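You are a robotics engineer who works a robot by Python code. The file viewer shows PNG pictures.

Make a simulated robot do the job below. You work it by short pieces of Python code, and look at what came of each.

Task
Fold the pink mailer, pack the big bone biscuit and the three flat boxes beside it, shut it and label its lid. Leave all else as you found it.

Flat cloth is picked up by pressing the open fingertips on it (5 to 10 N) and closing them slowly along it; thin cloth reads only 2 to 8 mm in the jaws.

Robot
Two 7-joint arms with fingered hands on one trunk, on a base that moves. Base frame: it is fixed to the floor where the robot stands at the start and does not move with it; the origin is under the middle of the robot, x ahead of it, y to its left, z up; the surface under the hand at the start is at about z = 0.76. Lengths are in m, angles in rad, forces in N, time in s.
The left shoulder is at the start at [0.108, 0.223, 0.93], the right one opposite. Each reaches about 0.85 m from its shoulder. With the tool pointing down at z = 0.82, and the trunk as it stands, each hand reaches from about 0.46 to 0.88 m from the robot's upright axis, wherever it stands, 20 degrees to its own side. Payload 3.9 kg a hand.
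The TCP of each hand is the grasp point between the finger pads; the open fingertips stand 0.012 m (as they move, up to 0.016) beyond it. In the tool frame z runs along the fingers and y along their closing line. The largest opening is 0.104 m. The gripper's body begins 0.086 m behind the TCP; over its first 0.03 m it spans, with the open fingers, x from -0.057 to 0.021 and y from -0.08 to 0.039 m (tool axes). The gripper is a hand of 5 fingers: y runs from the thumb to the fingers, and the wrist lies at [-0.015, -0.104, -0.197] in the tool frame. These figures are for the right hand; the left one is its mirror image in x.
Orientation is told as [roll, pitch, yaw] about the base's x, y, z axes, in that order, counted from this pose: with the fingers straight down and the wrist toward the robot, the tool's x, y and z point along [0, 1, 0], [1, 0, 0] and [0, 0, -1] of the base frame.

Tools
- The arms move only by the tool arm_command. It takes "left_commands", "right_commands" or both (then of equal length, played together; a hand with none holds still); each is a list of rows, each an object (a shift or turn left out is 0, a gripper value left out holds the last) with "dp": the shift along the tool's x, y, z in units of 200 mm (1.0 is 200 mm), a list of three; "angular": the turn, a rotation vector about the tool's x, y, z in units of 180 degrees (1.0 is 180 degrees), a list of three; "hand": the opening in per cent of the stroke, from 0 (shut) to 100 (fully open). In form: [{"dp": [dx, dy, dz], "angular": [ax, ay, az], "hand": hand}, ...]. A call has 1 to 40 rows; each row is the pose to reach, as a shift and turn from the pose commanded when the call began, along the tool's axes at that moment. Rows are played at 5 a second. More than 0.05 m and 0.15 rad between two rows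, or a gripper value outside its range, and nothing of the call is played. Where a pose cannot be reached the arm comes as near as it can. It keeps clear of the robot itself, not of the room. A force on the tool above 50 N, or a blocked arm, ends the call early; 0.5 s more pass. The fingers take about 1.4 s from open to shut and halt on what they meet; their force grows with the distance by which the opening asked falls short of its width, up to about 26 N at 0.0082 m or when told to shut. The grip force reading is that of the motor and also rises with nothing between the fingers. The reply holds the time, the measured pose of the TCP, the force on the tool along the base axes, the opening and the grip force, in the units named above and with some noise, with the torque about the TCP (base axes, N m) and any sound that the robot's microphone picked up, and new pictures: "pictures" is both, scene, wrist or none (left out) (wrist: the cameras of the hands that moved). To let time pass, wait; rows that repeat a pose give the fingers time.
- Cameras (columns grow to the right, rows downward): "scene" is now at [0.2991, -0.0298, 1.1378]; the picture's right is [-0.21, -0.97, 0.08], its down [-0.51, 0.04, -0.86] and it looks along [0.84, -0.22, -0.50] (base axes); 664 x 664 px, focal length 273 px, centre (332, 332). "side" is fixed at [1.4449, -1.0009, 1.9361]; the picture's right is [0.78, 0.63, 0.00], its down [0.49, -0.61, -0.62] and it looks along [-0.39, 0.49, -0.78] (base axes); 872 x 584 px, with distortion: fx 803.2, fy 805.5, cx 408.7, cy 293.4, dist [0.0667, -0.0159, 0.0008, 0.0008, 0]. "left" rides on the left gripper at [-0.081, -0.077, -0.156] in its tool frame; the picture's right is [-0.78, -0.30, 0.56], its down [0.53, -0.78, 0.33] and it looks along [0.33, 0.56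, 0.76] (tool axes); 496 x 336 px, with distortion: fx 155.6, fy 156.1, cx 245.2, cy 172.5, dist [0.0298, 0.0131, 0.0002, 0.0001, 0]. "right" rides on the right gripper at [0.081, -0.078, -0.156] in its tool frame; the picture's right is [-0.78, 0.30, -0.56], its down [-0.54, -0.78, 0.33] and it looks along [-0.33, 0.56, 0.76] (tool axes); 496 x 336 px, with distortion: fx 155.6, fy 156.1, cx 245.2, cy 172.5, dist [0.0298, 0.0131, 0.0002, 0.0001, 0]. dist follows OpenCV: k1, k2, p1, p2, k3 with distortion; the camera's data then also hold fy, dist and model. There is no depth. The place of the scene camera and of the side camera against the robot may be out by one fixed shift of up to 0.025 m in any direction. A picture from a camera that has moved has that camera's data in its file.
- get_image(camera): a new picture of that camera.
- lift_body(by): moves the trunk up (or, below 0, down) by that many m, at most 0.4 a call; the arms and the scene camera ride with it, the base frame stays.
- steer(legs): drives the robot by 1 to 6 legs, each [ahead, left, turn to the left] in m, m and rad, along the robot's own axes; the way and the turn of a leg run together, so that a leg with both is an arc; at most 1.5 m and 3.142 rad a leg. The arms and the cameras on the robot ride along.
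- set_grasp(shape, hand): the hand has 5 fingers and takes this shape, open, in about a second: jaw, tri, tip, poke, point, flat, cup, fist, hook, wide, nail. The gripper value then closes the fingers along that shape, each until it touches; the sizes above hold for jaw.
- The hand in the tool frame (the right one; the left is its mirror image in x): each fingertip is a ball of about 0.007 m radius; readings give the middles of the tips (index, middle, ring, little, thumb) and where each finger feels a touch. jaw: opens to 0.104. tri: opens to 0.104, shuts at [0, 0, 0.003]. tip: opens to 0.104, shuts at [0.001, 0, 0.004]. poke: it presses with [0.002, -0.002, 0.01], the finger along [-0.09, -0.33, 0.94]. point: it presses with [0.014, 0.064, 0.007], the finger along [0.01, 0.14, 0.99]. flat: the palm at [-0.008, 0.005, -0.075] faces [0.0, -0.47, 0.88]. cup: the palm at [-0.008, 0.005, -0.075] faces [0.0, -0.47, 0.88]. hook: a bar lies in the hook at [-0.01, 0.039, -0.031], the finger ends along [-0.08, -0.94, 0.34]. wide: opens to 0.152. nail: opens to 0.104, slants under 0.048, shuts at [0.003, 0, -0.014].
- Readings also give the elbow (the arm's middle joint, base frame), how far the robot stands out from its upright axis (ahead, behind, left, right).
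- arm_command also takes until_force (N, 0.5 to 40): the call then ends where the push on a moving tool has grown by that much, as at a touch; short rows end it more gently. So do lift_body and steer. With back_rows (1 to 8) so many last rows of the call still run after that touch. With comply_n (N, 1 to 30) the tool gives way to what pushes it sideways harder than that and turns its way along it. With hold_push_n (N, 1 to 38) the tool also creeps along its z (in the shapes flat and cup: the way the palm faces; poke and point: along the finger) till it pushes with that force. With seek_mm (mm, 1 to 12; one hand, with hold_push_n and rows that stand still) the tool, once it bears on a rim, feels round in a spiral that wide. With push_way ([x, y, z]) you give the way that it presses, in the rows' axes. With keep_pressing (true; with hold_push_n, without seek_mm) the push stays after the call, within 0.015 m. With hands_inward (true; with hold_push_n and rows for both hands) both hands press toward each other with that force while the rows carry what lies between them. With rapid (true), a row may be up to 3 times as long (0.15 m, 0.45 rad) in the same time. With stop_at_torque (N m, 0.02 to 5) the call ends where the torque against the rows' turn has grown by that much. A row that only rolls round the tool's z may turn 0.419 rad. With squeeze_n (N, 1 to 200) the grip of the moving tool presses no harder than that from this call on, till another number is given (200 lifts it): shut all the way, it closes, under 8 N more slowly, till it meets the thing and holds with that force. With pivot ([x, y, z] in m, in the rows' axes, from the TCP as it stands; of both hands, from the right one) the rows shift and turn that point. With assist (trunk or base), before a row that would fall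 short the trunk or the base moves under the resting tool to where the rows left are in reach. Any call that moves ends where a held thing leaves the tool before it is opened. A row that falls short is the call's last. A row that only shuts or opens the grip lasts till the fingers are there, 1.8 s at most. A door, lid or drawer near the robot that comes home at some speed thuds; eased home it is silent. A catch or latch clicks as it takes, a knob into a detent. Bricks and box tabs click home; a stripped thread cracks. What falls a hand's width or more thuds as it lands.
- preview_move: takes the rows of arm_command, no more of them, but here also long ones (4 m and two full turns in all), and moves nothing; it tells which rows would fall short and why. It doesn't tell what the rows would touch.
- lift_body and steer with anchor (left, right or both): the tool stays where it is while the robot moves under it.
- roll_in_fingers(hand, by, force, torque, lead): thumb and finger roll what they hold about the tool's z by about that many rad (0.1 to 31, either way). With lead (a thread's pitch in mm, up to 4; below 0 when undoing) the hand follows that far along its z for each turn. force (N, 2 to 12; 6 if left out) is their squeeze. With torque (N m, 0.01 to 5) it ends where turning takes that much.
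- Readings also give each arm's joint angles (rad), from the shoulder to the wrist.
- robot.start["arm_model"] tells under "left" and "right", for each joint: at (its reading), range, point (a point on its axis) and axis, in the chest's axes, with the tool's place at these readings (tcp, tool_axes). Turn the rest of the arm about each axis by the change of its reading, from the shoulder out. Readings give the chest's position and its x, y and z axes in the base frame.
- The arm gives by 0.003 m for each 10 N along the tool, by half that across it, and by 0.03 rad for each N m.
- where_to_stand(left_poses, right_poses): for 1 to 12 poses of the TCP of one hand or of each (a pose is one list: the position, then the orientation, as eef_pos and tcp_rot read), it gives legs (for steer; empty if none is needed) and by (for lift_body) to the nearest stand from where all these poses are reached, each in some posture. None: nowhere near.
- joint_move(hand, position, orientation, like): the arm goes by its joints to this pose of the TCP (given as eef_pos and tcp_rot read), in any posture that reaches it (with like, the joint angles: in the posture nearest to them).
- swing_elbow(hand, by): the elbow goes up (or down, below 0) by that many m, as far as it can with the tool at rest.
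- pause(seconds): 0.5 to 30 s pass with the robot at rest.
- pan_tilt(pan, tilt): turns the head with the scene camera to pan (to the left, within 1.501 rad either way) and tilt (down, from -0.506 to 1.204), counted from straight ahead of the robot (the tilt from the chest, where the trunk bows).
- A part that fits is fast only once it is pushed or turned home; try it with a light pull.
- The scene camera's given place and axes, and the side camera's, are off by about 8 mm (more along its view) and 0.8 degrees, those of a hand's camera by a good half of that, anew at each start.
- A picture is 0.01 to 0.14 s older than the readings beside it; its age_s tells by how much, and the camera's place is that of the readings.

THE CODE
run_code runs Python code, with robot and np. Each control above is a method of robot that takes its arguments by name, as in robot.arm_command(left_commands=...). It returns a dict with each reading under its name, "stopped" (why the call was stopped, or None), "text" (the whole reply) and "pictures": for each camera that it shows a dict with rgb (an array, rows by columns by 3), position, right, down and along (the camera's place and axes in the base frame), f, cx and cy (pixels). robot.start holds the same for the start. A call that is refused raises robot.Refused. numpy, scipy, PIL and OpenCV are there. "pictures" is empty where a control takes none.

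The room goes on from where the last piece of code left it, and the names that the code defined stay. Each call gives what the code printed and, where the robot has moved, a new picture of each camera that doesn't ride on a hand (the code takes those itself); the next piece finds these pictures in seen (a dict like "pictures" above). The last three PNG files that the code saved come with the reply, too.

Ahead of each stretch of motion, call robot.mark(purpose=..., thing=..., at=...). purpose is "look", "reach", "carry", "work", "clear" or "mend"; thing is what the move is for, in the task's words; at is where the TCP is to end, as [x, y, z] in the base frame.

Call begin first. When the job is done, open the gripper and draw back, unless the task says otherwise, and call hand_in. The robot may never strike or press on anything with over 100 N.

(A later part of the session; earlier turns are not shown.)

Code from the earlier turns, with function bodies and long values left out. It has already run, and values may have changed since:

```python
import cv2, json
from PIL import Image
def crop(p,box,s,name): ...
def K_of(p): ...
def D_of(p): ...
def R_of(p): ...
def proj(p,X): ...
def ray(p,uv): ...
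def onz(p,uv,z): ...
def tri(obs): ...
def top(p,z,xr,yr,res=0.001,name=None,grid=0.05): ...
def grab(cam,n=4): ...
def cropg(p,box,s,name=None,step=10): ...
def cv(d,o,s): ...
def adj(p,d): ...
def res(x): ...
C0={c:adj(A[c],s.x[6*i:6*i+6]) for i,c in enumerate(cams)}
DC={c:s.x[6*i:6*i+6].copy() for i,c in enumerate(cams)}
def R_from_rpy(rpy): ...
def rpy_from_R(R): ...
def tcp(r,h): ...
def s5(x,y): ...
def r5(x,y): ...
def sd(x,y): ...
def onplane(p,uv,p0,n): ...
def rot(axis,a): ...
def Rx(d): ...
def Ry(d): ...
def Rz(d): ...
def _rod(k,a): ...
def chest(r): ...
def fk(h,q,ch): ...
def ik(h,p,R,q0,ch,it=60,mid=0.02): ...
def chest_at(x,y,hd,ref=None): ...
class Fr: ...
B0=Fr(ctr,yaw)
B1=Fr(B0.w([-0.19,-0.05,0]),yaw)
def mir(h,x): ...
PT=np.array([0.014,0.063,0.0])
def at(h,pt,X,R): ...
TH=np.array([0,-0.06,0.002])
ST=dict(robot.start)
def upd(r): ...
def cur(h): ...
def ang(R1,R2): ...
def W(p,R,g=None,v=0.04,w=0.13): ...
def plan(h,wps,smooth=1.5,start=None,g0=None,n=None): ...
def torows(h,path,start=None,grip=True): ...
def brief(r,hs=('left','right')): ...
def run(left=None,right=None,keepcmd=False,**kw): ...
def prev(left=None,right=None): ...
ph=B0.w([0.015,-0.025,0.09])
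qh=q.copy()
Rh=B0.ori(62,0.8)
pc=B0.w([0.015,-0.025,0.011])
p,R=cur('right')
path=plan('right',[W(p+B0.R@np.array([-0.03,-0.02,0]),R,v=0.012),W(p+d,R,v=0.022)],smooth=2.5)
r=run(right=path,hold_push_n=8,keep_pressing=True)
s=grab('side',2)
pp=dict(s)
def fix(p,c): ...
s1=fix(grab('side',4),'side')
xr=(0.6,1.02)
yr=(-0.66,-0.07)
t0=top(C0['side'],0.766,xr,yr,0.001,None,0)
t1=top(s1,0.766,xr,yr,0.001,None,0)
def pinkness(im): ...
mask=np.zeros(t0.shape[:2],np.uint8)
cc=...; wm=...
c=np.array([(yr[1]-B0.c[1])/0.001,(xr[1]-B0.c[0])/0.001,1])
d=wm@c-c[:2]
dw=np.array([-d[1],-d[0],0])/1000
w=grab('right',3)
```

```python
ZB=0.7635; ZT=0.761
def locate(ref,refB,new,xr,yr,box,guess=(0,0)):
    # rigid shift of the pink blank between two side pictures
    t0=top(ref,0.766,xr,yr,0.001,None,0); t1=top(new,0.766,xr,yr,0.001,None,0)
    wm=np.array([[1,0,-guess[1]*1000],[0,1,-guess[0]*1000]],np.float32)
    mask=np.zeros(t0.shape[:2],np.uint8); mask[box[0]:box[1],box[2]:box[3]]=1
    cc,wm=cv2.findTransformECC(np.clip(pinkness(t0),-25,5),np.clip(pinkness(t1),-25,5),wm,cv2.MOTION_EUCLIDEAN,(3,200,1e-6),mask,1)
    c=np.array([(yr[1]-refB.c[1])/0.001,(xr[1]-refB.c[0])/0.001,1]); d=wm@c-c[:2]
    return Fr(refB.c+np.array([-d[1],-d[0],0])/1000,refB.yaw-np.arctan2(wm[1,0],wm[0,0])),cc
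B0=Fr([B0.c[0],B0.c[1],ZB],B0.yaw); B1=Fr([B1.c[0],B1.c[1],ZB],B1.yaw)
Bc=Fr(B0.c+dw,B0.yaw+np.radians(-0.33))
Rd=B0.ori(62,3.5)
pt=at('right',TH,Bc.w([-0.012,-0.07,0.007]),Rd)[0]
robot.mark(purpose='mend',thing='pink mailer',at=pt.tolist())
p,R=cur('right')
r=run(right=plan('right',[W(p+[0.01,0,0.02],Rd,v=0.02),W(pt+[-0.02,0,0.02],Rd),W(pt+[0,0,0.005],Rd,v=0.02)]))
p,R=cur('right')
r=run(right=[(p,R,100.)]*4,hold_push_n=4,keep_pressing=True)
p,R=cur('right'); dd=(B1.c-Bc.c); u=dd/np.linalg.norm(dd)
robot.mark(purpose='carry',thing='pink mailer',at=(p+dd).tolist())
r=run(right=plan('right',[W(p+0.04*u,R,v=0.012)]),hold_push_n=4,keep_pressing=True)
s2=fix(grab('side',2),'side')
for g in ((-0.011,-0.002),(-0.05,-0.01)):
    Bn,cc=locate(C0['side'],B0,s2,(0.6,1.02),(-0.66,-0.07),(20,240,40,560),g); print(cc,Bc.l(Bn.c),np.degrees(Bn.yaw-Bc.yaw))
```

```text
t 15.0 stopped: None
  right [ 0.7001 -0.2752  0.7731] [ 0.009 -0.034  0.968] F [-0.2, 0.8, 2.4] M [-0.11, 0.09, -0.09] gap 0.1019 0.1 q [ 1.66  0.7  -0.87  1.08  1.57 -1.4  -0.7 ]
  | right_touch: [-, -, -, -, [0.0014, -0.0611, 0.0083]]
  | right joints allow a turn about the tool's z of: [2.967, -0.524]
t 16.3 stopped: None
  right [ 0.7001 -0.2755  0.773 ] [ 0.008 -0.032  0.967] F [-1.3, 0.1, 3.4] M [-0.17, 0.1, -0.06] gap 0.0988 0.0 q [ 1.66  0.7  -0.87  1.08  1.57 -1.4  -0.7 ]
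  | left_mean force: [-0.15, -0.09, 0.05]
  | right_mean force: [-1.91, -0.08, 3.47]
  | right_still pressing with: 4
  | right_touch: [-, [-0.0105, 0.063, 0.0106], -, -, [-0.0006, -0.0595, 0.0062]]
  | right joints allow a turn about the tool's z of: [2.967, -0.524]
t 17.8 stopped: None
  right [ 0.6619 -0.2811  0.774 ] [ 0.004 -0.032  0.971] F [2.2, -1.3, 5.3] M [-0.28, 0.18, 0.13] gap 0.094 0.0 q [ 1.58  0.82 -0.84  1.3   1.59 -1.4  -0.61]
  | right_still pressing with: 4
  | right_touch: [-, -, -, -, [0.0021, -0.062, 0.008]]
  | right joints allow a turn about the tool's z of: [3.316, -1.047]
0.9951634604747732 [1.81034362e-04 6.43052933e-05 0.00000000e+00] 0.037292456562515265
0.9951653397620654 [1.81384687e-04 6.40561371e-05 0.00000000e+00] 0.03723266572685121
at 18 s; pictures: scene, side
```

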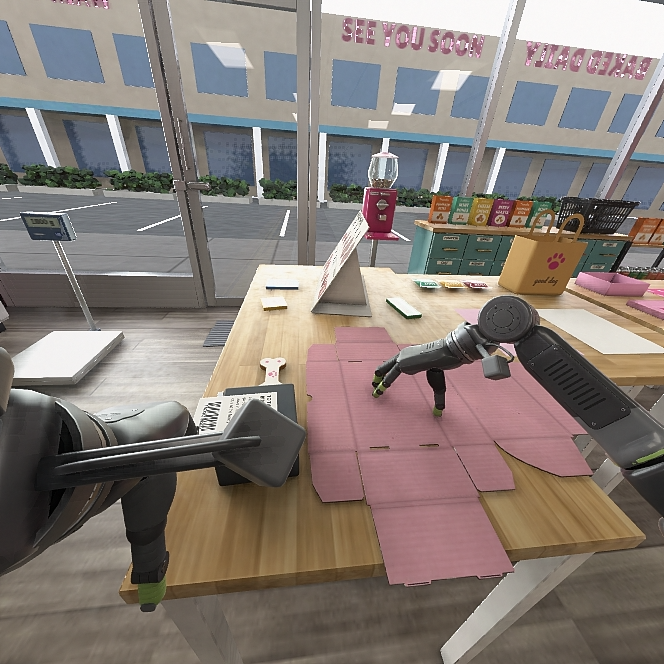

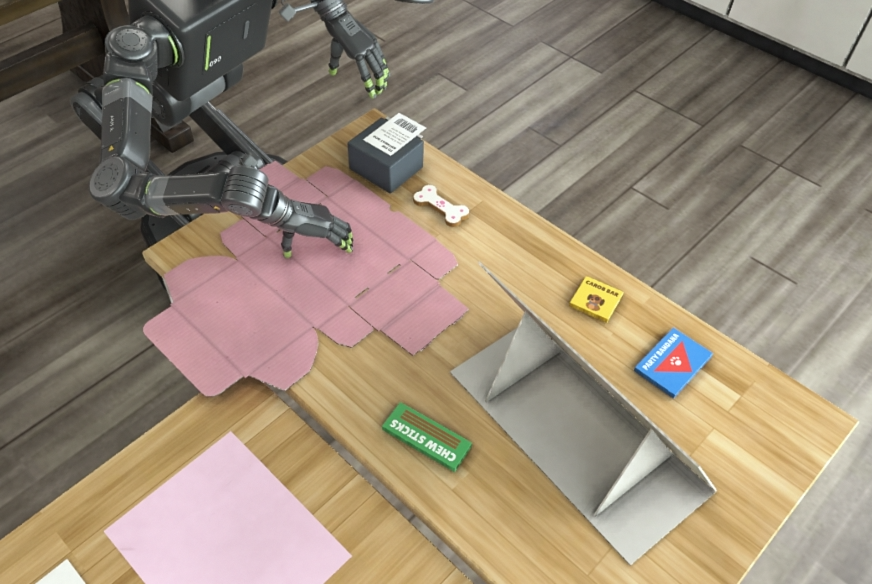

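```python
print(ST['right_fingertips'],ST['right_touch'])
sc=fix(grab('scene',3),'scene'); w=grab('right',3)
a=cropg(w,(190,110,350,290),4); b=cropg(sc,(360,330,480,420),8)
Image.fromarray(np.hstack([a,b])).save('a.png')
top(sc,0.766,(0.33,0.75),(-0.68,0.16),0.0007,'b.png');
```

```text
[[0.0061, 0.0581, 0.0029], [-0.0109, 0.0588, 0.0038], [-0.0285, 0.0586, 0.0003], [-0.0431, 0.0563, -0.0187], [0.0013, -0.056, 0.0008]] [None, None, None, None, [0.0021, -0.062, 0.008]]
at 20 s; pictures: a.png, b.png
```

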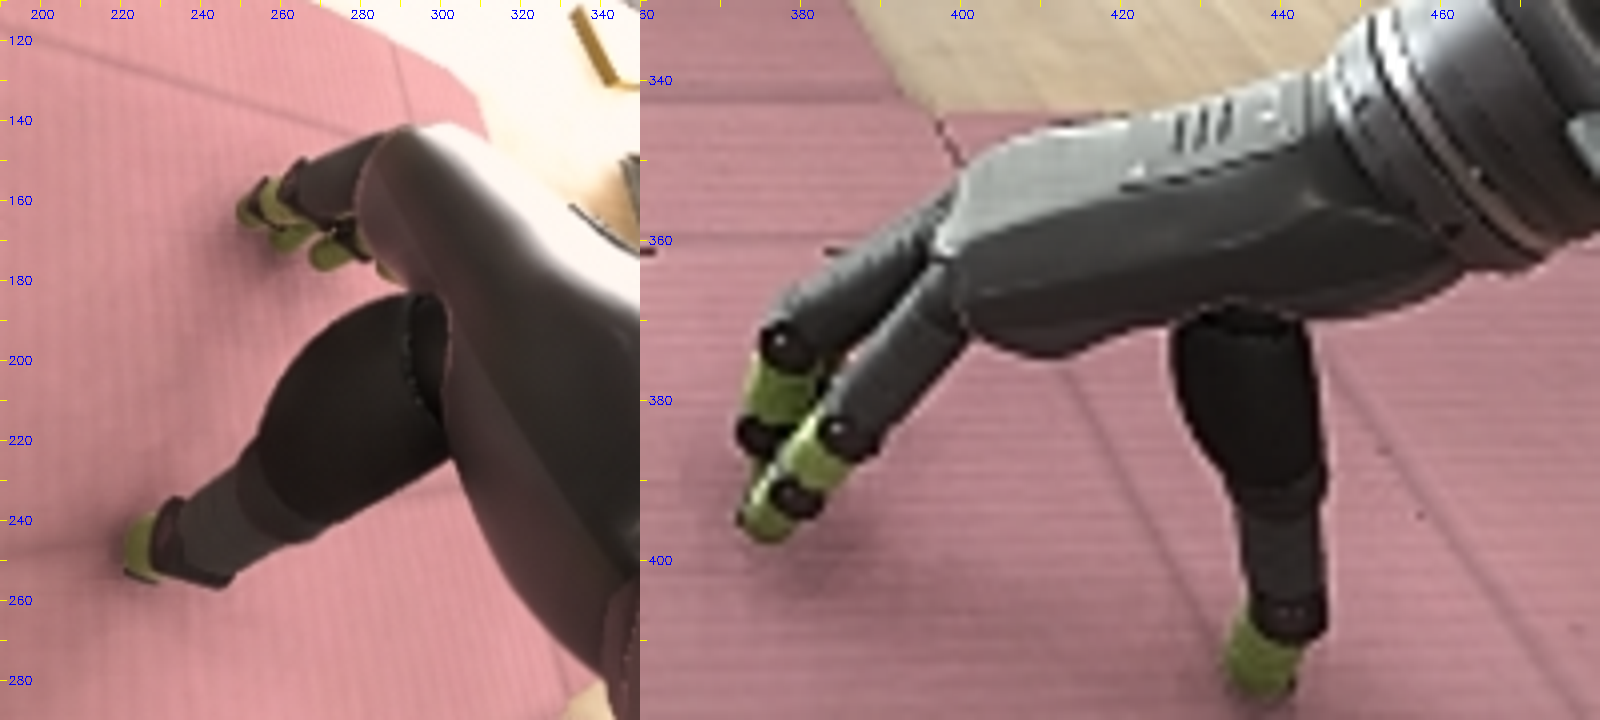

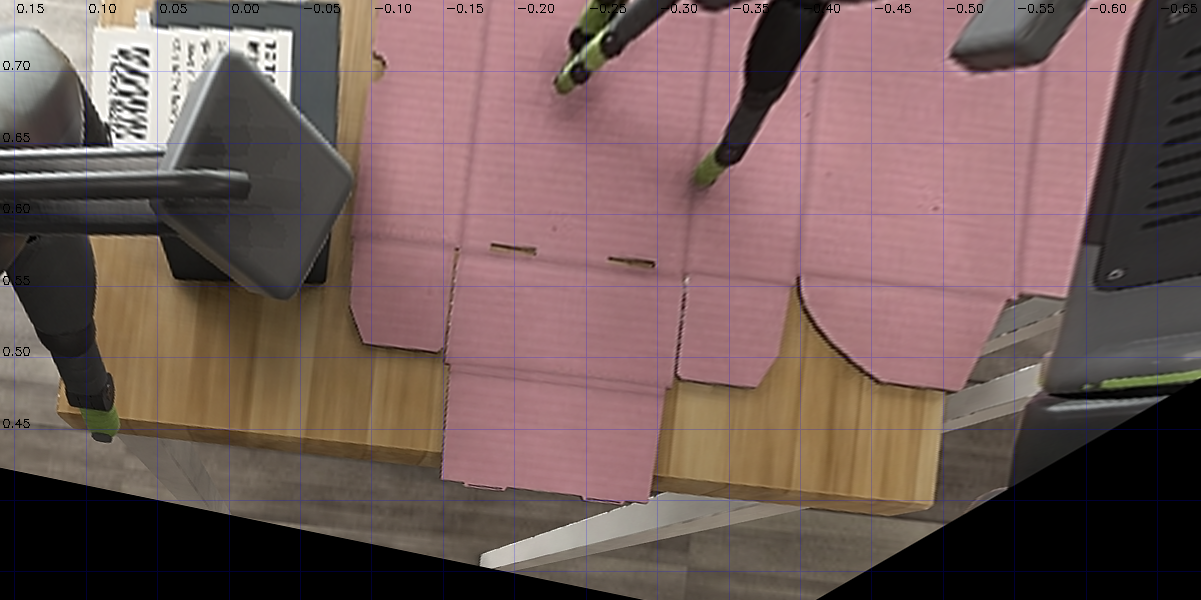

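```python
def chain(h,poses,ch,q0,show=True,fr=None):
    q=np.array(q0,float); out=[]
    for n,p,R in poses:
        q,e,a,P=ik(h,p,R,q,ch,150); out.append(q.copy())
        if show: print('  ',h,n,'%.3f %.2f'%(e,a),np.round(q,2),'elb',np.round(P[3],2),'wr',np.round(P[5],2))
    return out
TN=np.array([0,-0.031,-0.004])
for d,off in [(0.555,0.0),(0.555,0.05),(0.58,0.05),(0.53,0.03)]:
    b=Bc.w([-d,off,0]); ch=chest_at(b[0],b[1],Bc.yaw); print('d',d,off,np.round(b[:2],3))
    chain('left',[('pre',*at('left',TN,Bc.w([0.08,0.17,0.1]),Bc.ori(-85,20))),('scoop',*at('left',TN,Bc.w([0.08,0.165,0.01]),Bc.ori(-85,20))),('scoop40',*at('left',TN,Bc.w([0.08,0.165,0.01]),Bc.ori(-85,40))),
      ('up',*at('left',TN,Bc.w([0.08,0.06,0.06]),Bc.ori(-85,20))),('farear',*at('left',TN,Bc.w([0.175,0.10,0.055]),Bc.ori(-60,20))),('nearear',*at('left',TN,Bc.w([-0.17,0.10,0.055]),Bc.ori(-60,20))),('hold',Bc.w([0,0,0.01]),Bc.ori(-60,0))],ch,ST['left_joint angles'])
    chain('right',[('hold',*tcp(ST,'right')),('under',*at('right',PT,Bc.w([-0.09,-0.30,-0.025]),Bc.ori(50,45))),('up',*at('right',PT,Bc.w([-0.09,-0.06,0.055]),Bc.ori(50,45)))],ch,ST['right_joint angles'])
```

```text
d 0.555 0.0 [ 0.137 -0.188]
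   left pre 0.000 0.00 [ 1.71  0.59 -0.82  1.17  1.95 -1.48 -0.89] elb [0.56 0.16 0.88] wr [0.81 0.04 1.02]
   left scoop 0.000 0.00 [ 1.54  0.61 -0.83  1.22  1.92 -1.37 -1.  ] elb [0.55 0.17 0.84] wr [0.81 0.03 0.93]
   left scoop40 0.000 0.00 [ 1.36  0.61 -0.63  1.18  2.14 -1.33 -1.19] elb [0.53 0.17 0.8 ] wr [0.81 0.08 0.87]
   left up 0.000 0.00 [ 1.66  0.43 -0.9   1.24  1.84 -1.29 -0.79] elb [0.58 0.11 0.86] wr [ 0.79 -0.07  0.98]
   left farear 0.000 0.00 [ 1.73  0.39 -0.94  1.    1.64 -1.08 -0.63] elb [0.58 0.1  0.88] wr [ 0.83 -0.05  0.97]
   left nearear 0.005 0.02 [ 1.63  1.08 -1.02  2.49  1.37 -0.92  0.42] elb [0.47 0.28 0.89] wr [ 0.5  -0.01  0.98]
   left hold 0.000 0.00 [ 1.77  0.5  -1.25  1.76  1.37 -1.21  0.19] elb [0.58 0.13 0.89] wr [ 0.66 -0.15  0.97]
   right hold 0.000 0.00 [ 1.59  0.58 -1.02  1.89  1.34 -1.32  0.09] elb [ 0.46 -0.61  0.85] wr [ 0.61 -0.38  0.97]
   right under 0.006 0.02 [ 2.58  1.95 -2.55  1.9   2.84 -0.74 -1.78] elb [ 0.1  -0.72  0.85] wr [ 0.39 -0.74  0.77]
   right up 0.000 0.00 [ 2.16  1.33 -2.25  2.48  2.32  0.35 -1.01] elb [ 0.27 -0.74  0.94] wr [ 0.42 -0.5   0.84]
d 0.555 0.05 [ 0.143 -0.138]
   left pre 0.000 0.00 [ 1.72  0.51 -0.84  1.2   1.91 -1.41 -0.82] elb [0.58 0.19 0.88] wr [0.81 0.04 1.02]
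   left scoop 0.000 0.00 [ 1.55  0.53 -0.86  1.25  1.87 -1.31 -0.93] elb [0.57 0.19 0.84] wr [0.81 0.03 0.93]
   left scoop40 0.000 0.00 [ 1.36  0.54 -0.66  1.23  2.08 -1.24 -1.13] elb [0.54 0.2  0.79] wr [0.81 0.08 0.87]
   left up 0.000 0.00 [ 1.69  0.33 -0.94  1.2   1.8  -1.23 -0.74] elb [0.59 0.13 0.87] wr [ 0.79 -0.07  0.98]
   left farear 0.000 0.00 [ 1.75  0.31 -0.98  0.98  1.6  -1.03 -0.56] elb [0.6  0.12 0.88] wr [ 0.83 -0.05  0.97]
   left nearear 0.002 0.01 [ 1.68  0.86 -1.1   2.49  1.16 -1.03  0.64] elb [0.52 0.28 0.88] wr [ 0.49 -0.01  0.98]
   left hold 0.000 0.00 [ 1.81  0.37 -1.3   1.68  1.33 -1.18  0.26] elb [0.59 0.13 0.9 ] wr [ 0.66 -0.15  0.97]
   right hold 0.000 0.00 [ 1.55  0.7  -0.96  1.92  1.42 -1.32 -0.01] elb [ 0.44 -0.6   0.84] wr [ 0.61 -0.38  0.97]
   right under 0.004 0.01 [ 2.63  1.95 -2.55  1.73  2.84 -0.92 -1.77] elb [ 0.11 -0.67  0.84] wr [ 0.39 -0.74  0.76]
   right up 0.000 0.00 [ 2.27  1.53 -2.32  2.43  1.66  0.14 -0.38] elb [ 0.21 -0.7   0.93] wr [ 0.42 -0.5   0.84]
d 0.58 0.05 [ 0.118 -0.135]
   left pre 0.000 0.00 [ 1.76  0.45 -0.85  1.04  1.9  -1.44 -0.91] elb [0.56 0.17 0.89] wr [0.81 0.04 1.02]
   left scoop 0.000 0.00 [ 1.59  0.46 -0.86  1.09  1.87 -1.34 -1.  ] elb [0.55 0.17 0.84] wr [0.81 0.03 0.93]
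   left scoop40 0.000 0.00 [ 1.42  0.47 -0.66  1.08  2.07 -1.29 -1.19] elb [0.53 0.18 0.8 ] wr [0.81 0.08 0.87]
   left up 0.000 0.00 [ 1.72  0.26 -0.92  1.04  1.8  -1.27 -0.84] elb [0.57 0.11 0.88] wr [ 0.79 -0.07  0.98]
   left farear 0.000 0.00 [ 1.79  0.22 -0.95  0.76  1.63 -1.05 -0.7 ] elb [0.58 0.09 0.9 ] wr [ 0.83 -0.05  0.97]
   left nearear 0.000 0.00 [ 1.59  0.82 -1.01  2.42  1.17 -1.07  0.54] elb [0.5  0.28 0.86] wr [ 0.49 -0.    0.98]
   left hold 0.000 0.00 [ 1.77  0.32 -1.23  1.57  1.32 -1.22  0.16] elb [0.57 0.12 0.89] wr [ 0.66 -0.15  0.97]
   right hold 0.000 0.00 [ 1.56  0.67 -0.96  1.81  1.42 -1.32 -0.07] elb [ 0.42 -0.58  0.85] wr [ 0.61 -0.38  0.97]
   right under 0.014 0.05 [ 2.64  1.9  -2.55  1.74  2.84 -0.86 -1.74] elb [ 0.09 -0.67  0.85] wr [ 0.38 -0.73  0.78]
   right up 0.000 0.00 [ 1.35  1.48 -1.34  2.35  1.61  0.07 -0.32] elb [ 0.2  -0.69  0.91] wr [ 0.42 -0.5   0.84]
d 0.53 0.03 [ 0.165 -0.161]
   left pre 0.000 0.00 [ 1.68  0.61 -0.82  1.34  1.94 -1.41 -0.78] elb [0.59 0.19 0.88] wr [0.81 0.04 1.02]
   left scoop 0.000 0.00 [ 1.5   0.62 -0.84  1.39  1.89 -1.3  -0.89] elb [0.57 0.2  0.83] wr [0.81 0.03 0.93]
   left scoop40 0.000 0.00 [ 1.3   0.63 -0.64  1.36  2.12 -1.22 -1.1 ] elb [0.55 0.2  0.78] wr [0.81 0.08 0.87]
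   left up 0.000 0.00 [ 1.65  0.42 -0.93  1.36  1.81 -1.22 -0.68] elb [0.61 0.13 0.86] wr [ 0.79 -0.07  0.98]
   left farear 0.000 0.00 [ 1.71  0.42 -0.97  1.16  1.59 -1.03 -0.48] elb [0.61 0.13 0.87] wr [ 0.83 -0.05  0.97]
   left nearear 0.018 0.06 [ 1.83  0.97 -1.21  2.49  1.32 -0.92  0.58] elb [0.53 0.28 0.92] wr [ 0.52 -0.01  0.98]
   left hold 0.000 0.00 [ 1.88  0.46 -1.39  1.82  1.37 -1.12  0.34] elb [0.61 0.14 0.92] wr [ 0.66 -0.15  0.97]
   right hold 0.000 0.00 [ 1.55  0.69 -0.98  2.01  1.37 -1.33  0.1 ] elb [ 0.47 -0.62  0.84] wr [ 0.61 -0.38  0.97]
   right under 0.000 0.00 [ 2.57  2.03 -2.49  1.83  2.8  -0.89 -1.76] elb [ 0.11 -0.68  0.84] wr [ 0.39 -0.74  0.76]
   right up 0.006 0.02 [ 1.32  1.54 -1.4   2.49  1.99  0.15 -0.76] elb [ 0.23 -0.72  0.91] wr [ 0.43 -0.51  0.84]
at 20 s; pictures: none, as the robot has not moved
```

```python
robot.mark(purpose='reach',thing='pink mailer',at=ST['right_eef_pos'])
r=robot.lift_body(by=0.12,anchor='right'); brief(r)
for k in ('chest position','chest axes','stands out','trunk travel left (down, up)','left_elbow','right_elbow'): print(k,r[k])
for d,off in [(0.555,0.03),(0.52,0.03),(0.49,0.03)]:
    b=Bc.w([-d,off,0]); ch=chest_at(b[0],b[1],Bc.yaw,ST); print('d',d,off,np.round(b[:2],3))
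    chain('left',[('pre',*at('left',TN,Bc.w([0.08,0.17,0.1]),Bc.ori(-85,20))),('scoop',*at('left',TN,Bc.w([0.08,0.165,0.01]),Bc.ori(-85,20))),('scoop40',*at('left',TN,Bc.w([0.08,0.165,0.01]),Bc.ori(-85,40))),
      ('up',*at('left',TN,Bc.w([0.08,0.06,0.06]),Bc.ori(-85,20))),('farear',*at('left',TN,Bc.w([0.175,0.10,0.055]),Bc.ori(-60,20))),('nearear',*at('left',TN,Bc.w([-0.17,0.10,0.055]),Bc.ori(-60,20))),('hold',Bc.w([0,0,0.01]),Bc.ori(-60,0))],ch,ST['left_joint angles'])
    chain('right',[('hold',*tcp(ST,'right')),('under',*at('right',PT,Bc.w([-0.09,-0.30,-0.025]),Bc.ori(50,45))),('up',*at('right',PT,Bc.w([-0.09,-0.06,0.055]),Bc.ori(50,45)))],ch,ST['right_joint angles'])
```

```text
t 22.6 stopped: None
  left [0.4746 0.0538 0.9986] [ 0.001  0.    -0.001] F [0.4, 0.3, 0.6] M [0.0, 0.0, 0.0] gap 0.1038 0.1 q [ 1.59  0.38 -1.    2.    0.96 -2.01  1.26]
  right [ 0.6596 -0.2798  0.7725] [ 0.008 -0.028  0.965] F [0.0, 1.7, 5.4] M [-0.27, 0.19, -0.04] gap 0.0947 0.1 q [ 1.28  0.61 -0.93  0.86  1.59 -1.19 -0.94]
  | right_still pressing with: 4
  | right_touch: [-, -, -, -, [0.0033, -0.062, 0.0083]]
chest position [0.0135, -0.0011, 1.0747]
chest axes [[0.9896, 0.0001, -0.1437], [0.0, 1.0, 0.0005], [0.1437, -0.0005, 0.9896]]
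stands out [0.738, 0.417, 0.402, 0.476]
trunk travel left (down, up) [-0.195, 0.196]
left_elbow [0.3616, 0.328, 1.0448]
right_elbow [0.3076, -0.4002, 0.9638]
d 0.555 0.03 [ 0.14  -0.158]
   left pre 0.000 0.00 [ 1.37  0.38 -0.84  0.81  1.86 -1.39 -1.23] elb [0.52 0.13 0.98] wr [0.81 0.04 1.02]
   left scoop 0.000 0.00 [ 1.27  0.32 -0.84  0.67  1.84 -1.33 -1.42] elb [0.51 0.11 0.95] wr [0.81 0.03 0.93]
   left scoop40 0.000 0.00 [ 1.23  0.27 -0.63  0.42  2.04 -1.46 -1.7 ] elb [0.51 0.1  0.93] wr [0.81 0.08 0.87]
   left up 0.000 0.00 [ 1.33  0.18 -0.87  0.76  1.76 -1.23 -1.2 ] elb [0.52 0.07 0.96] wr [ 0.79 -0.07  0.98]
   left farear 0.004 0.01 [ 1.47  0.01 -0.56  0.23  1.46 -1.01 -1.23] elb [0.53 0.01 1.01] wr [ 0.83 -0.05  0.97]
   left nearear 0.000 0.00 [ 0.62  0.69 -0.66  2.28  0.95 -1.06  0.01] elb [0.37 0.24 0.84] wr [ 0.49 -0.    0.97]
   left hold 0.000 0.00 [ 1.09  0.22 -0.91  1.42  0.96 -1.25 -0.17] elb [0.49 0.08 0.89] wr [ 0.66 -0.15  0.97]
   right hold 0.000 0.00 [ 1.16  0.59 -1.1   1.63  1.27 -1.06 -0.22] elb [ 0.38 -0.58  0.93] wr [ 0.61 -0.38  0.97]
   right under 0.000 0.00 [ 0.05  0.92 -0.09  1.29  2.57 -1.04 -1.87] elb [ 0.13 -0.64  0.87] wr [ 0.39 -0.74  0.76]
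   right up 0.000 0.00 [ 0.25  0.99 -0.59  2.02  2.2  -0.18 -1.37] elb [ 0.16 -0.65  0.88] wr [ 0.42 -0.5   0.84]
d 0.52 0.03 [ 0.175 -0.162]
   left pre 0.000 0.00 [ 1.29  0.5  -0.84  1.09  1.87 -1.33 -1.1 ] elb [0.54 0.17 0.96] wr [0.81 0.04 1.02]
   left scoop 0.000 0.00 [ 1.16  0.45 -0.85  0.98  1.85 -1.26 -1.28] elb [0.53 0.15 0.92] wr [0.81 0.03 0.93]
   left scoop40 0.000 0.00 [ 1.05  0.41 -0.64  0.84  2.08 -1.34 -1.53] elb [0.51 0.15 0.89] wr [0.81 0.08 0.87]
   left up 0.000 0.00 [ 1.26  0.3  -0.92  1.04  1.76 -1.16 -1.05] elb [0.55 0.1  0.94] wr [ 0.79 -0.07  0.98]
   left farear 0.000 0.00 [ 1.34  0.23 -0.9   0.75  1.63 -0.93 -0.91] elb [0.56 0.08 0.96] wr [ 0.83 -0.05  0.97]
   left nearear 0.000 0.00 [ 0.85  0.9  -1.01  2.4   0.83 -0.85  0.32] elb [0.43 0.28 0.91] wr [ 0.49 -0.    0.98]
   left hold 0.000 0.00 [ 1.21  0.36 -1.18  1.58  1.07 -1.11  0.04] elb [0.54 0.12 0.92] wr [ 0.66 -0.15  0.97]
   right hold 0.000 0.00 [ 1.13  0.65 -1.11  1.78  1.21 -1.06 -0.12] elb [ 0.4  -0.6   0.93] wr [ 0.61 -0.38  0.97]
   right under 0.000 0.00 [-0.12  0.92  0.03  1.38  2.59 -1.04 -1.89] elb [ 0.13 -0.64  0.87] wr [ 0.39 -0.74  0.76]
   right up 0.000 0.00 [ 0.08  1.02 -0.5   2.12  2.22 -0.15 -1.43] elb [ 0.17 -0.66  0.89] wr [ 0.42 -0.5   0.84]
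d 0.49 0.03 [ 0.205 -0.166]
   left pre 0.000 0.00 [ 1.23  0.58 -0.84  1.28  1.87 -1.28 -1.02] elb [0.55 0.19 0.95] wr [0.81 0.04 1.02]
   left scoop 0.000 0.00 [ 1.09  0.54 -0.85  1.18  1.85 -1.21 -1.19] elb [0.54 0.18 0.91] wr [0.81 0.03 0.93]
   left scoop40 0.000 0.00 [ 0.95  0.5  -0.65  1.06  2.1  -1.27 -1.46] elb [0.52 0.17 0.88] wr [0.81 0.08 0.87]
   left up 0.000 0.00 [ 1.21  0.38 -0.94  1.24  1.74 -1.12 -0.94] elb [0.57 0.13 0.93] wr [ 0.79 -0.07  0.98]
   left farear 0.000 0.00 [ 1.27  0.34 -0.94  1.    1.57 -0.89 -0.74] elb [0.58 0.11 0.95] wr [ 0.83 -0.05  0.97]
   left nearear 0.000 0.00 [ 0.8   0.93 -1.01  2.49  0.74 -0.88  0.39] elb [0.45 0.29 0.91] wr [ 0.49 -0.    0.98]
   left hold 0.000 0.00 [ 1.17  0.39 -1.18  1.71  1.01 -1.14  0.13] elb [0.56 0.13 0.92] wr [ 0.66 -0.15  0.97]
   right hold 0.000 0.00 [ 1.09  0.69 -1.11  1.9   1.16 -1.07 -0.03] elb [ 0.42 -0.61  0.92] wr [ 0.61 -0.38  0.97]
   right under 0.000 0.00 [-0.26  0.9   0.13  1.45  2.58 -1.05 -1.91] elb [ 0.13 -0.64  0.88] wr [ 0.39 -0.74  0.76]
   right up 0.000 0.00 [-0.08  1.02 -0.39  2.19  2.2  -0.15 -1.47] elb [ 0.17 -0.66  0.89] wr [ 0.42 -0.5   0.84]
at 23 s; pictures: scene, side
```

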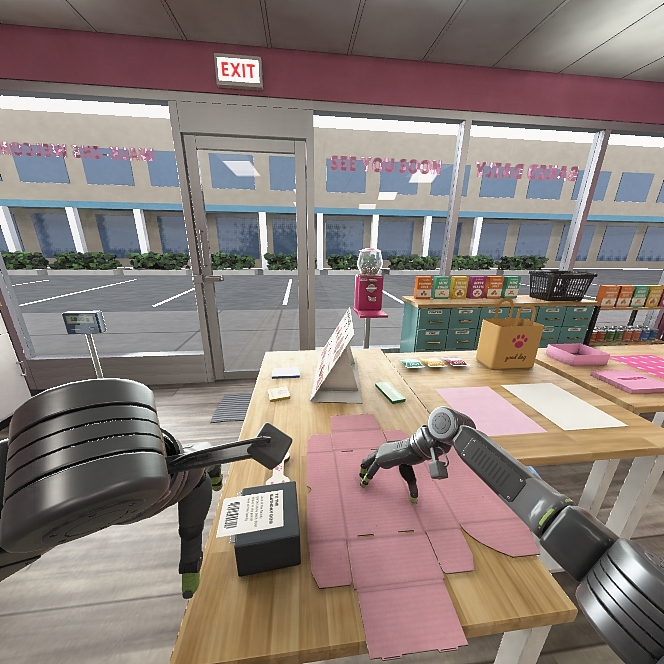

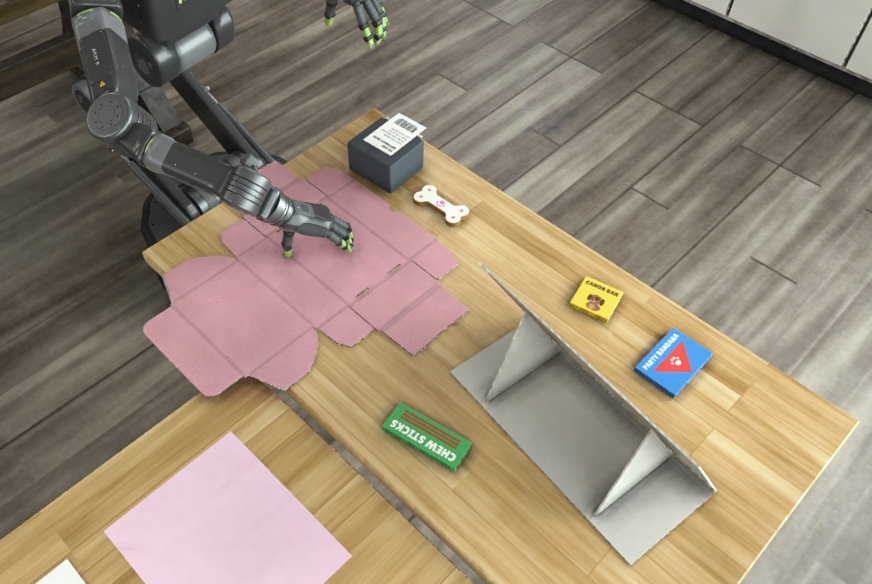

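```python
def leg(frm,to):
    th=to[2]-frm[2]; d=rot([0,0,1],-frm[2])[:2,:2]@(np.array(to[:2])-frm[:2])
    if abs(th)>1e-4:
        V=np.array([[np.sin(th),-(1-np.cos(th))],[1-np.cos(th),np.sin(th)]])/th; d=np.linalg.solve(V,d)
    return [float(d[0]),float(d[1]),float(th)]
b=Bc.w([-0.52,0.03,0])
robot.mark(purpose='reach',thing='pink mailer',at=Bc.w([0.08,0.14,0.1]).tolist())
r=robot.steer(legs=[leg(np.array(ST['robot x, y, heading']),[b[0],b[1],Bc.yaw])],anchor='right'); brief(r); print(r['robot x, y, heading'])
r=robot.pan_tilt(pan=0.0,tilt=0.88); upd(r)
r=robot.set_grasp(shape='nail',hand='left'); brief(r,['left']); print(r['left_fingertips'])
```

```text
t 28.2 stopped: None
  left [ 0.6508 -0.1629  0.9995] [ 0.001  0.    -0.12 ] F [1.5, 0.4, -0.5] M [0.01, 0.02, 0.01] gap 0.1038 0.0 q [ 1.58  0.39 -1.    2.    0.96 -2.    1.26]
  right [ 0.6621 -0.28    0.7743] [ 0.008 -0.036  0.97 ] F [0.4, 0.0, 4.9] M [-0.19, 0.19, -0.04] gap 0.0929 0.0 q [ 1.11  0.64 -1.09  1.78  1.21 -1.06 -0.13]
  | right_still pressing with: 4
  | right_touch: [-, -, -, -, [0.0031, -0.0615, 0.0082]]
[0.1744, -0.1614, -0.118]
t 30.6 stopped: None
  left [ 0.6507 -0.1628  0.9994] [ 0.002 -0.001 -0.119] F [-0.2, -0.2, -0.7] M [-0.01, -0.03, 0.02] gap 0.0976 0.1 q [ 1.58  0.39 -1.    2.    0.96 -2.    1.26]
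  | right_still pressing with: 4
  | right_touch: [-, -, -, -, [0.0042, -0.0627, 0.0092]]
[[0.0007, 0.0581, 0.0017], [0.0092, -0.0041, -0.0426], [0.0248, -0.0077, -0.0496], [0.0361, -0.0089, -0.0554], [0.0007, -0.0588, 0.0018]]
at 31 s; pictures: scene, side
```

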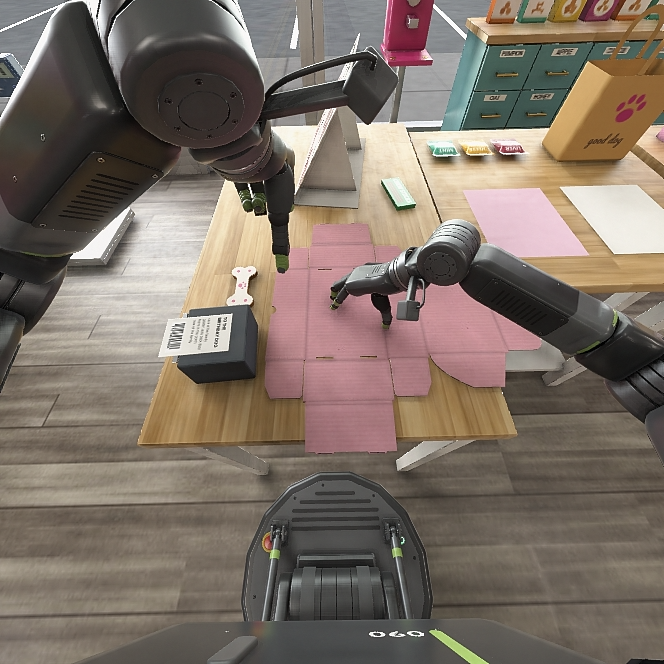

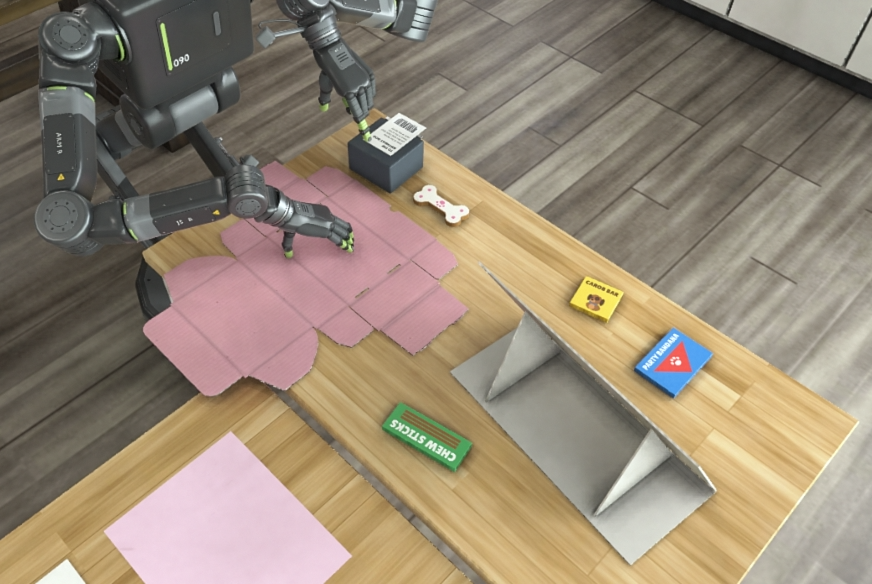

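```python
p,R=tcp(ST,'right'); Rn=Bc.ori(62.3,0.6)
pn=p+R@TH-Rn@TH
robot.mark(purpose='work',thing='pink mailer',at=pn.tolist())
r=run(right=plan('right',[W(pn,Rn,w=0.015)],n=3),hold_push_n=7,keep_pressing=True)
RH=Rn
Rs=Bc.ori(-88,15)
p1=at('left',TN,Bc.w([0.08,0.172,0.05]),Rs)[0]
robot.mark(purpose='reach',thing='pink mailer',at=p1.tolist())
path=plan('left',[W(p1+[-0.01,0,0.05],Bc.ori(-75,12),g=50),W(p1,Rs,g=40,v=0.03)],smooth=2)
prev(left=path)
r=run(left=path); print(r['left_fingertips'],r['left_elbow'])
w=grab('left',3); sc=grab('scene',3); s=grab('side',3)
cropg(w,(150,100,350,290),5,'a.png'); cropg(sc,(170,220,340,340),7,'b.png'); cropg(s,(370,130,500,270),7,'c.png');
```

```text
t 31.9 stopped: None
  right [ 0.6634 -0.2811  0.7724] [ 0.002 -0.024  0.968] F [-2.1, -0.3, 7.2] M [0.12, -0.12, 0.12] gap 0.0946 0.0 q [ 1.11  0.64 -1.1   1.77  1.2  -1.08 -0.12]
  | right_still pressing with: 7
  | right_touch: [-, [-0.0098, 0.0618, 0.0129], -, -, [0.004, -0.0596, 0.0088]]
  | right joints allow a turn about the tool's z of: [2.618, -2.793]
14 rows: every row is in reach
left fingertips at the last pose, as now bent (base frame): [[0.78, -0.18, 0.832], [0.795, -0.108, 0.863], [0.811, -0.105, 0.87], [0.823, -0.102, 0.876], [0.79, -0.066, 0.801]]
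t 36.0 stopped: None
  left [ 0.7867 -0.1226  0.8173] [ 0.002 -0.264 -1.658] F [-0.4, -0.3, -0.1] M [-0.04, -0.04, 0.03] gap 0.0426 0.0 q [ 1.26  0.46 -0.92  1.    1.84 -1.34 -1.22]
  | right_still pressing with: 7
  | right_touch: [-, [-0.0091, 0.0624, 0.0106], -, -, [0.0043, -0.0606, 0.0079]]
  | left joints allow a turn about the tool's z of: [0.524, -3.84]
[[-0.0011, 0.0284, -0.0139], [0.0088, -0.0038, -0.0466], [0.0246, -0.0064, -0.056], [0.0362, -0.0093, -0.0628], [-0.0015, -0.0293, -0.0146]] [0.5362, 0.1566, 0.9536]
at 36 s; pictures: scene, side, a.png, b.png, c.png
```

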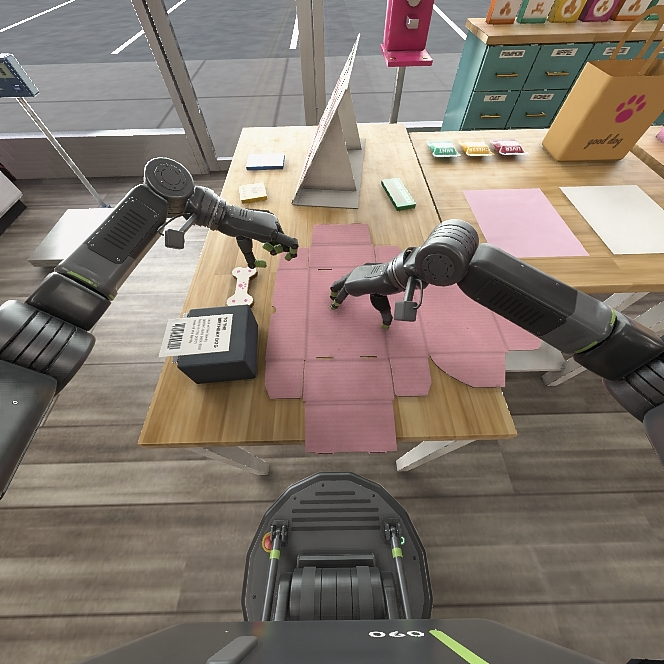

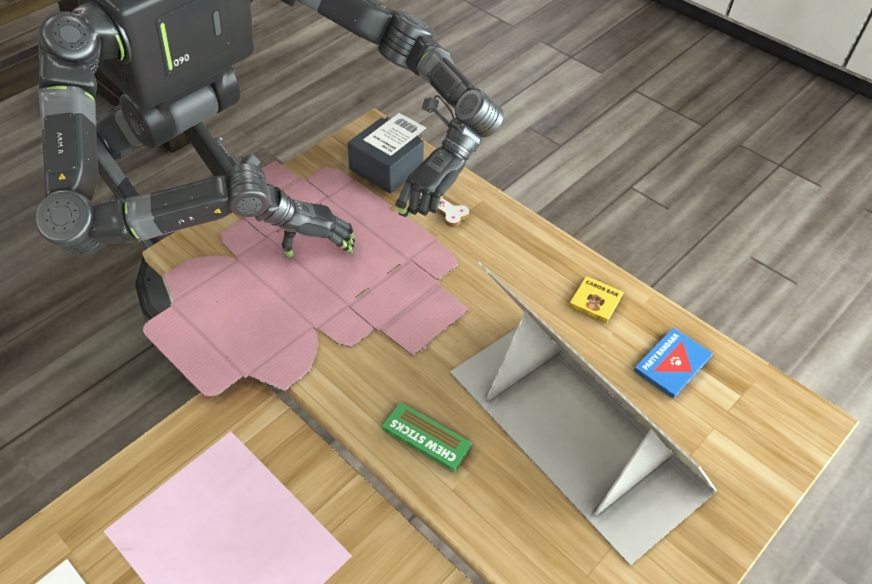

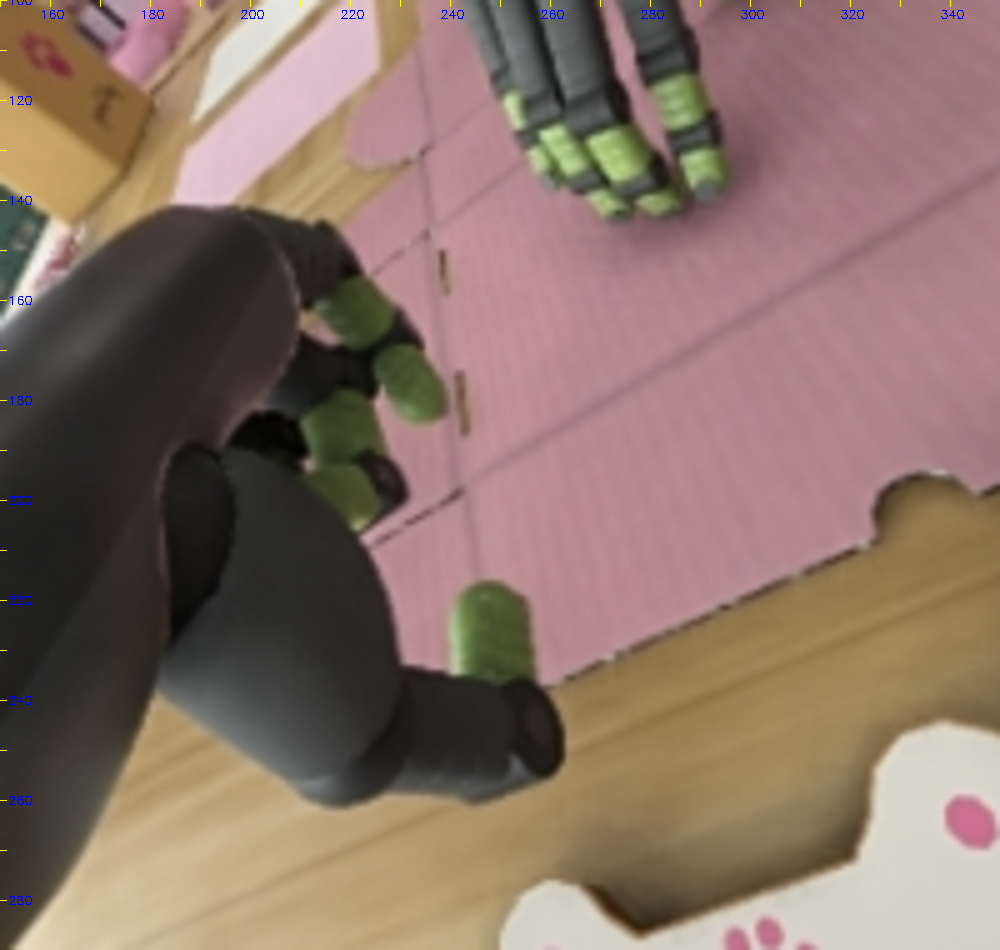

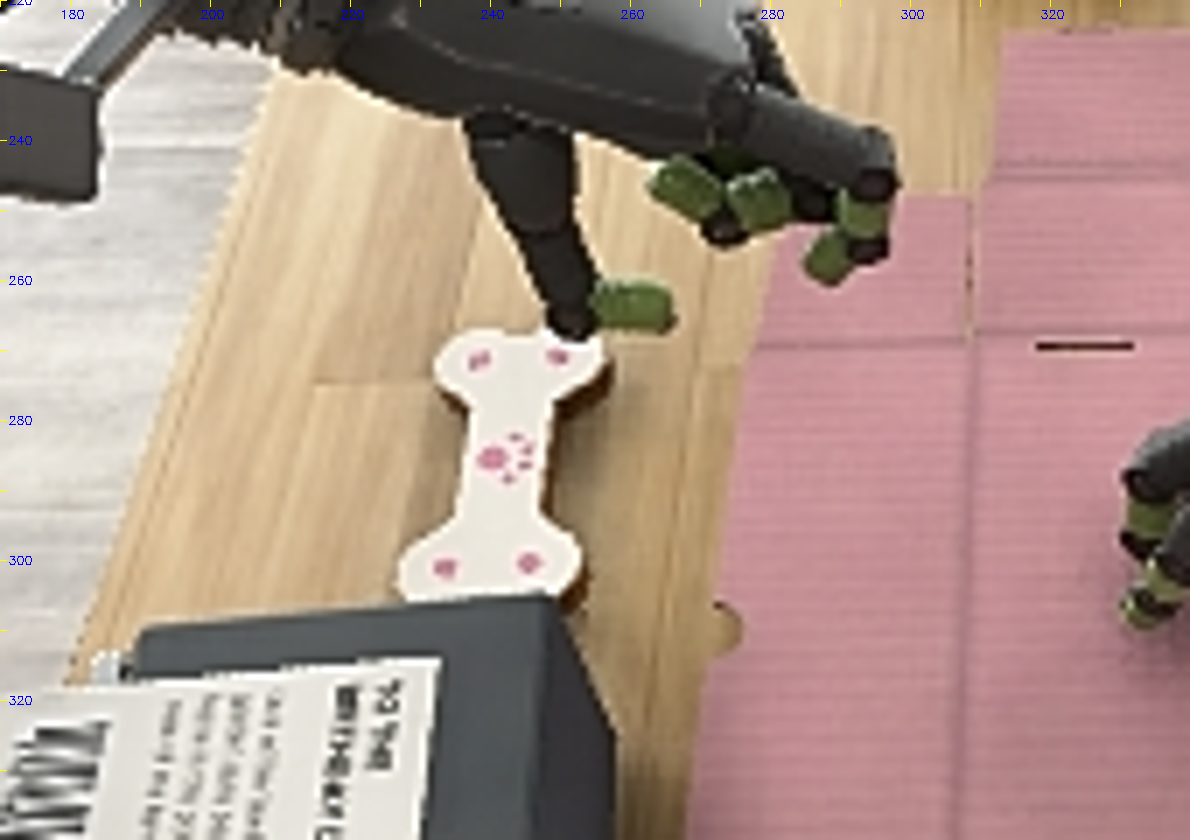

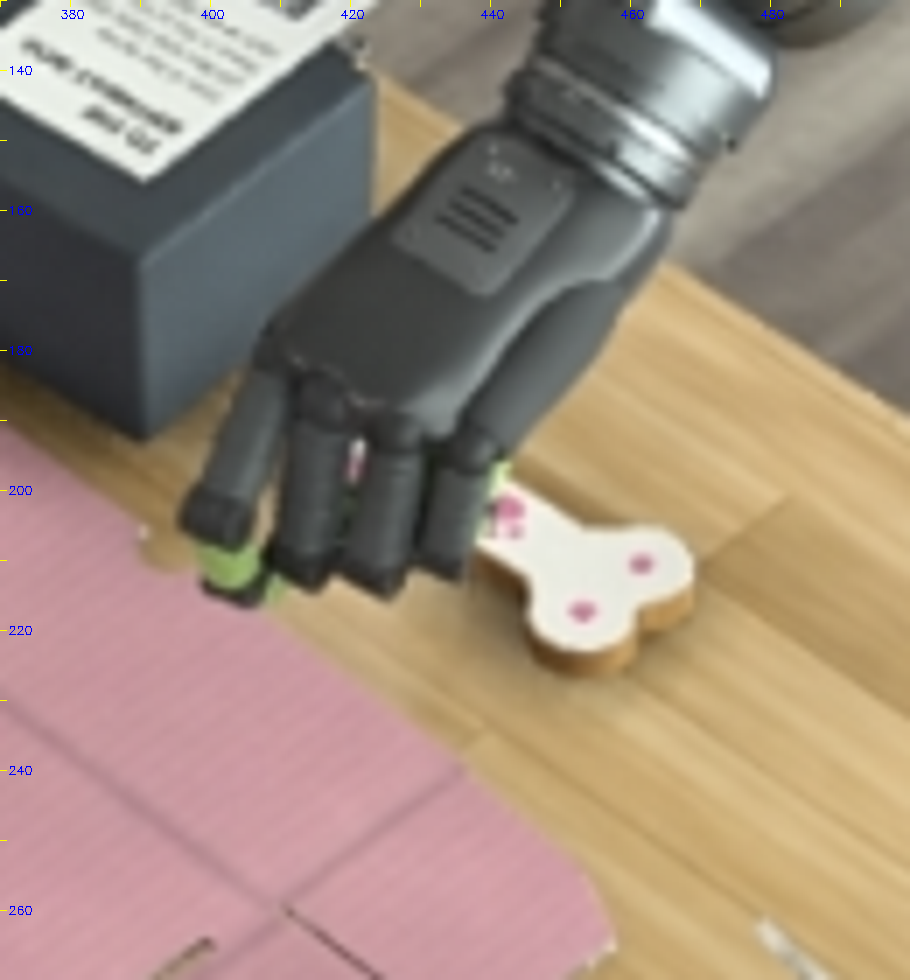

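```python
pL,RL=tcp(ST,'left')
def intool(p,uv,xo,h='left'):
    P,R=tcp(ST,h); return np.round((onplane(p,uv,P+R[:,0]*xo,R[:,0])-P)@R,4)
print('tip',intool(w,(248.2,223.4),-0.0015),'IP',intool(w,(257.4,245.6),-0.010),'MCP',intool(w,(218,248),-0.002))
print('idx tip',intool(w,(233.5,178.5),-0.0011))
tips=np.array(ST['left_fingertips']); print(proj(w,pL+tips@RL.T)[[0,4]], proj(sc,pL+tips@RL.T)[[0,4]], proj(fix(sc,'scene'),pL+tips@RL.T)[[0,4]])
print('scene tip',intool(fix(sc,'scene'),(262.6,263.6),-0.0015),'IP',intool(fix(sc,'scene'),(251.1,265.4),-0.010),'nail',intool(fix(sc,'scene'),(265.4,266.0),-0.0015))
print('edge',np.round(Bc.l(onz(w,[(262,237),(323,209.2),(349,197.5)],ZB-0.001)),4))
print('crease',np.round(Bc.l(onz(w,[(242,198.3),(300,164.5),(348,135)],ZB)),4))
print('bone',np.round(Bc.l(onz(w,[(260,276.5),(338,244.5),(300,280)],ZB+0.009)),4))
cropg(w,(150,0,496,336),3,'a.png');
```

```text
tip [-0.0015 -0.0296 -0.0138] IP [-0.01   -0.0542 -0.0252] MCP [-0.002  -0.0521 -0.0658]
idx tip [-0.0011  0.0284 -0.0142]
[[233.64182317 178.59442251]
 [247.67963838 223.09088736]] [[290.8635844  249.78241339]
 [265.69180025 255.72385558]] [[288.02283114 259.23651978]
 [262.66472913 265.33150011]]
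scene tip [-0.0015 -0.0271 -0.0191] IP [-0.01   -0.0473 -0.0288] nail [-0.0015 -0.0247 -0.0111]
edge [[ 0.101   0.1638 -0.001 ]
 [ 0.0146  0.1629 -0.001 ]
 [-0.0145  0.1625 -0.001 ]]
crease [[ 0.1253  0.0853  0.    ]
 [ 0.0119  0.0858  0.    ]
 [-0.0591  0.0834  0.    ]]
bone [[0.1076 0.2084 0.009 ]
 [0.0177 0.204  0.009 ]
 [0.0637 0.2213 0.009 ]]
at 36 s; pictures: a.png
```

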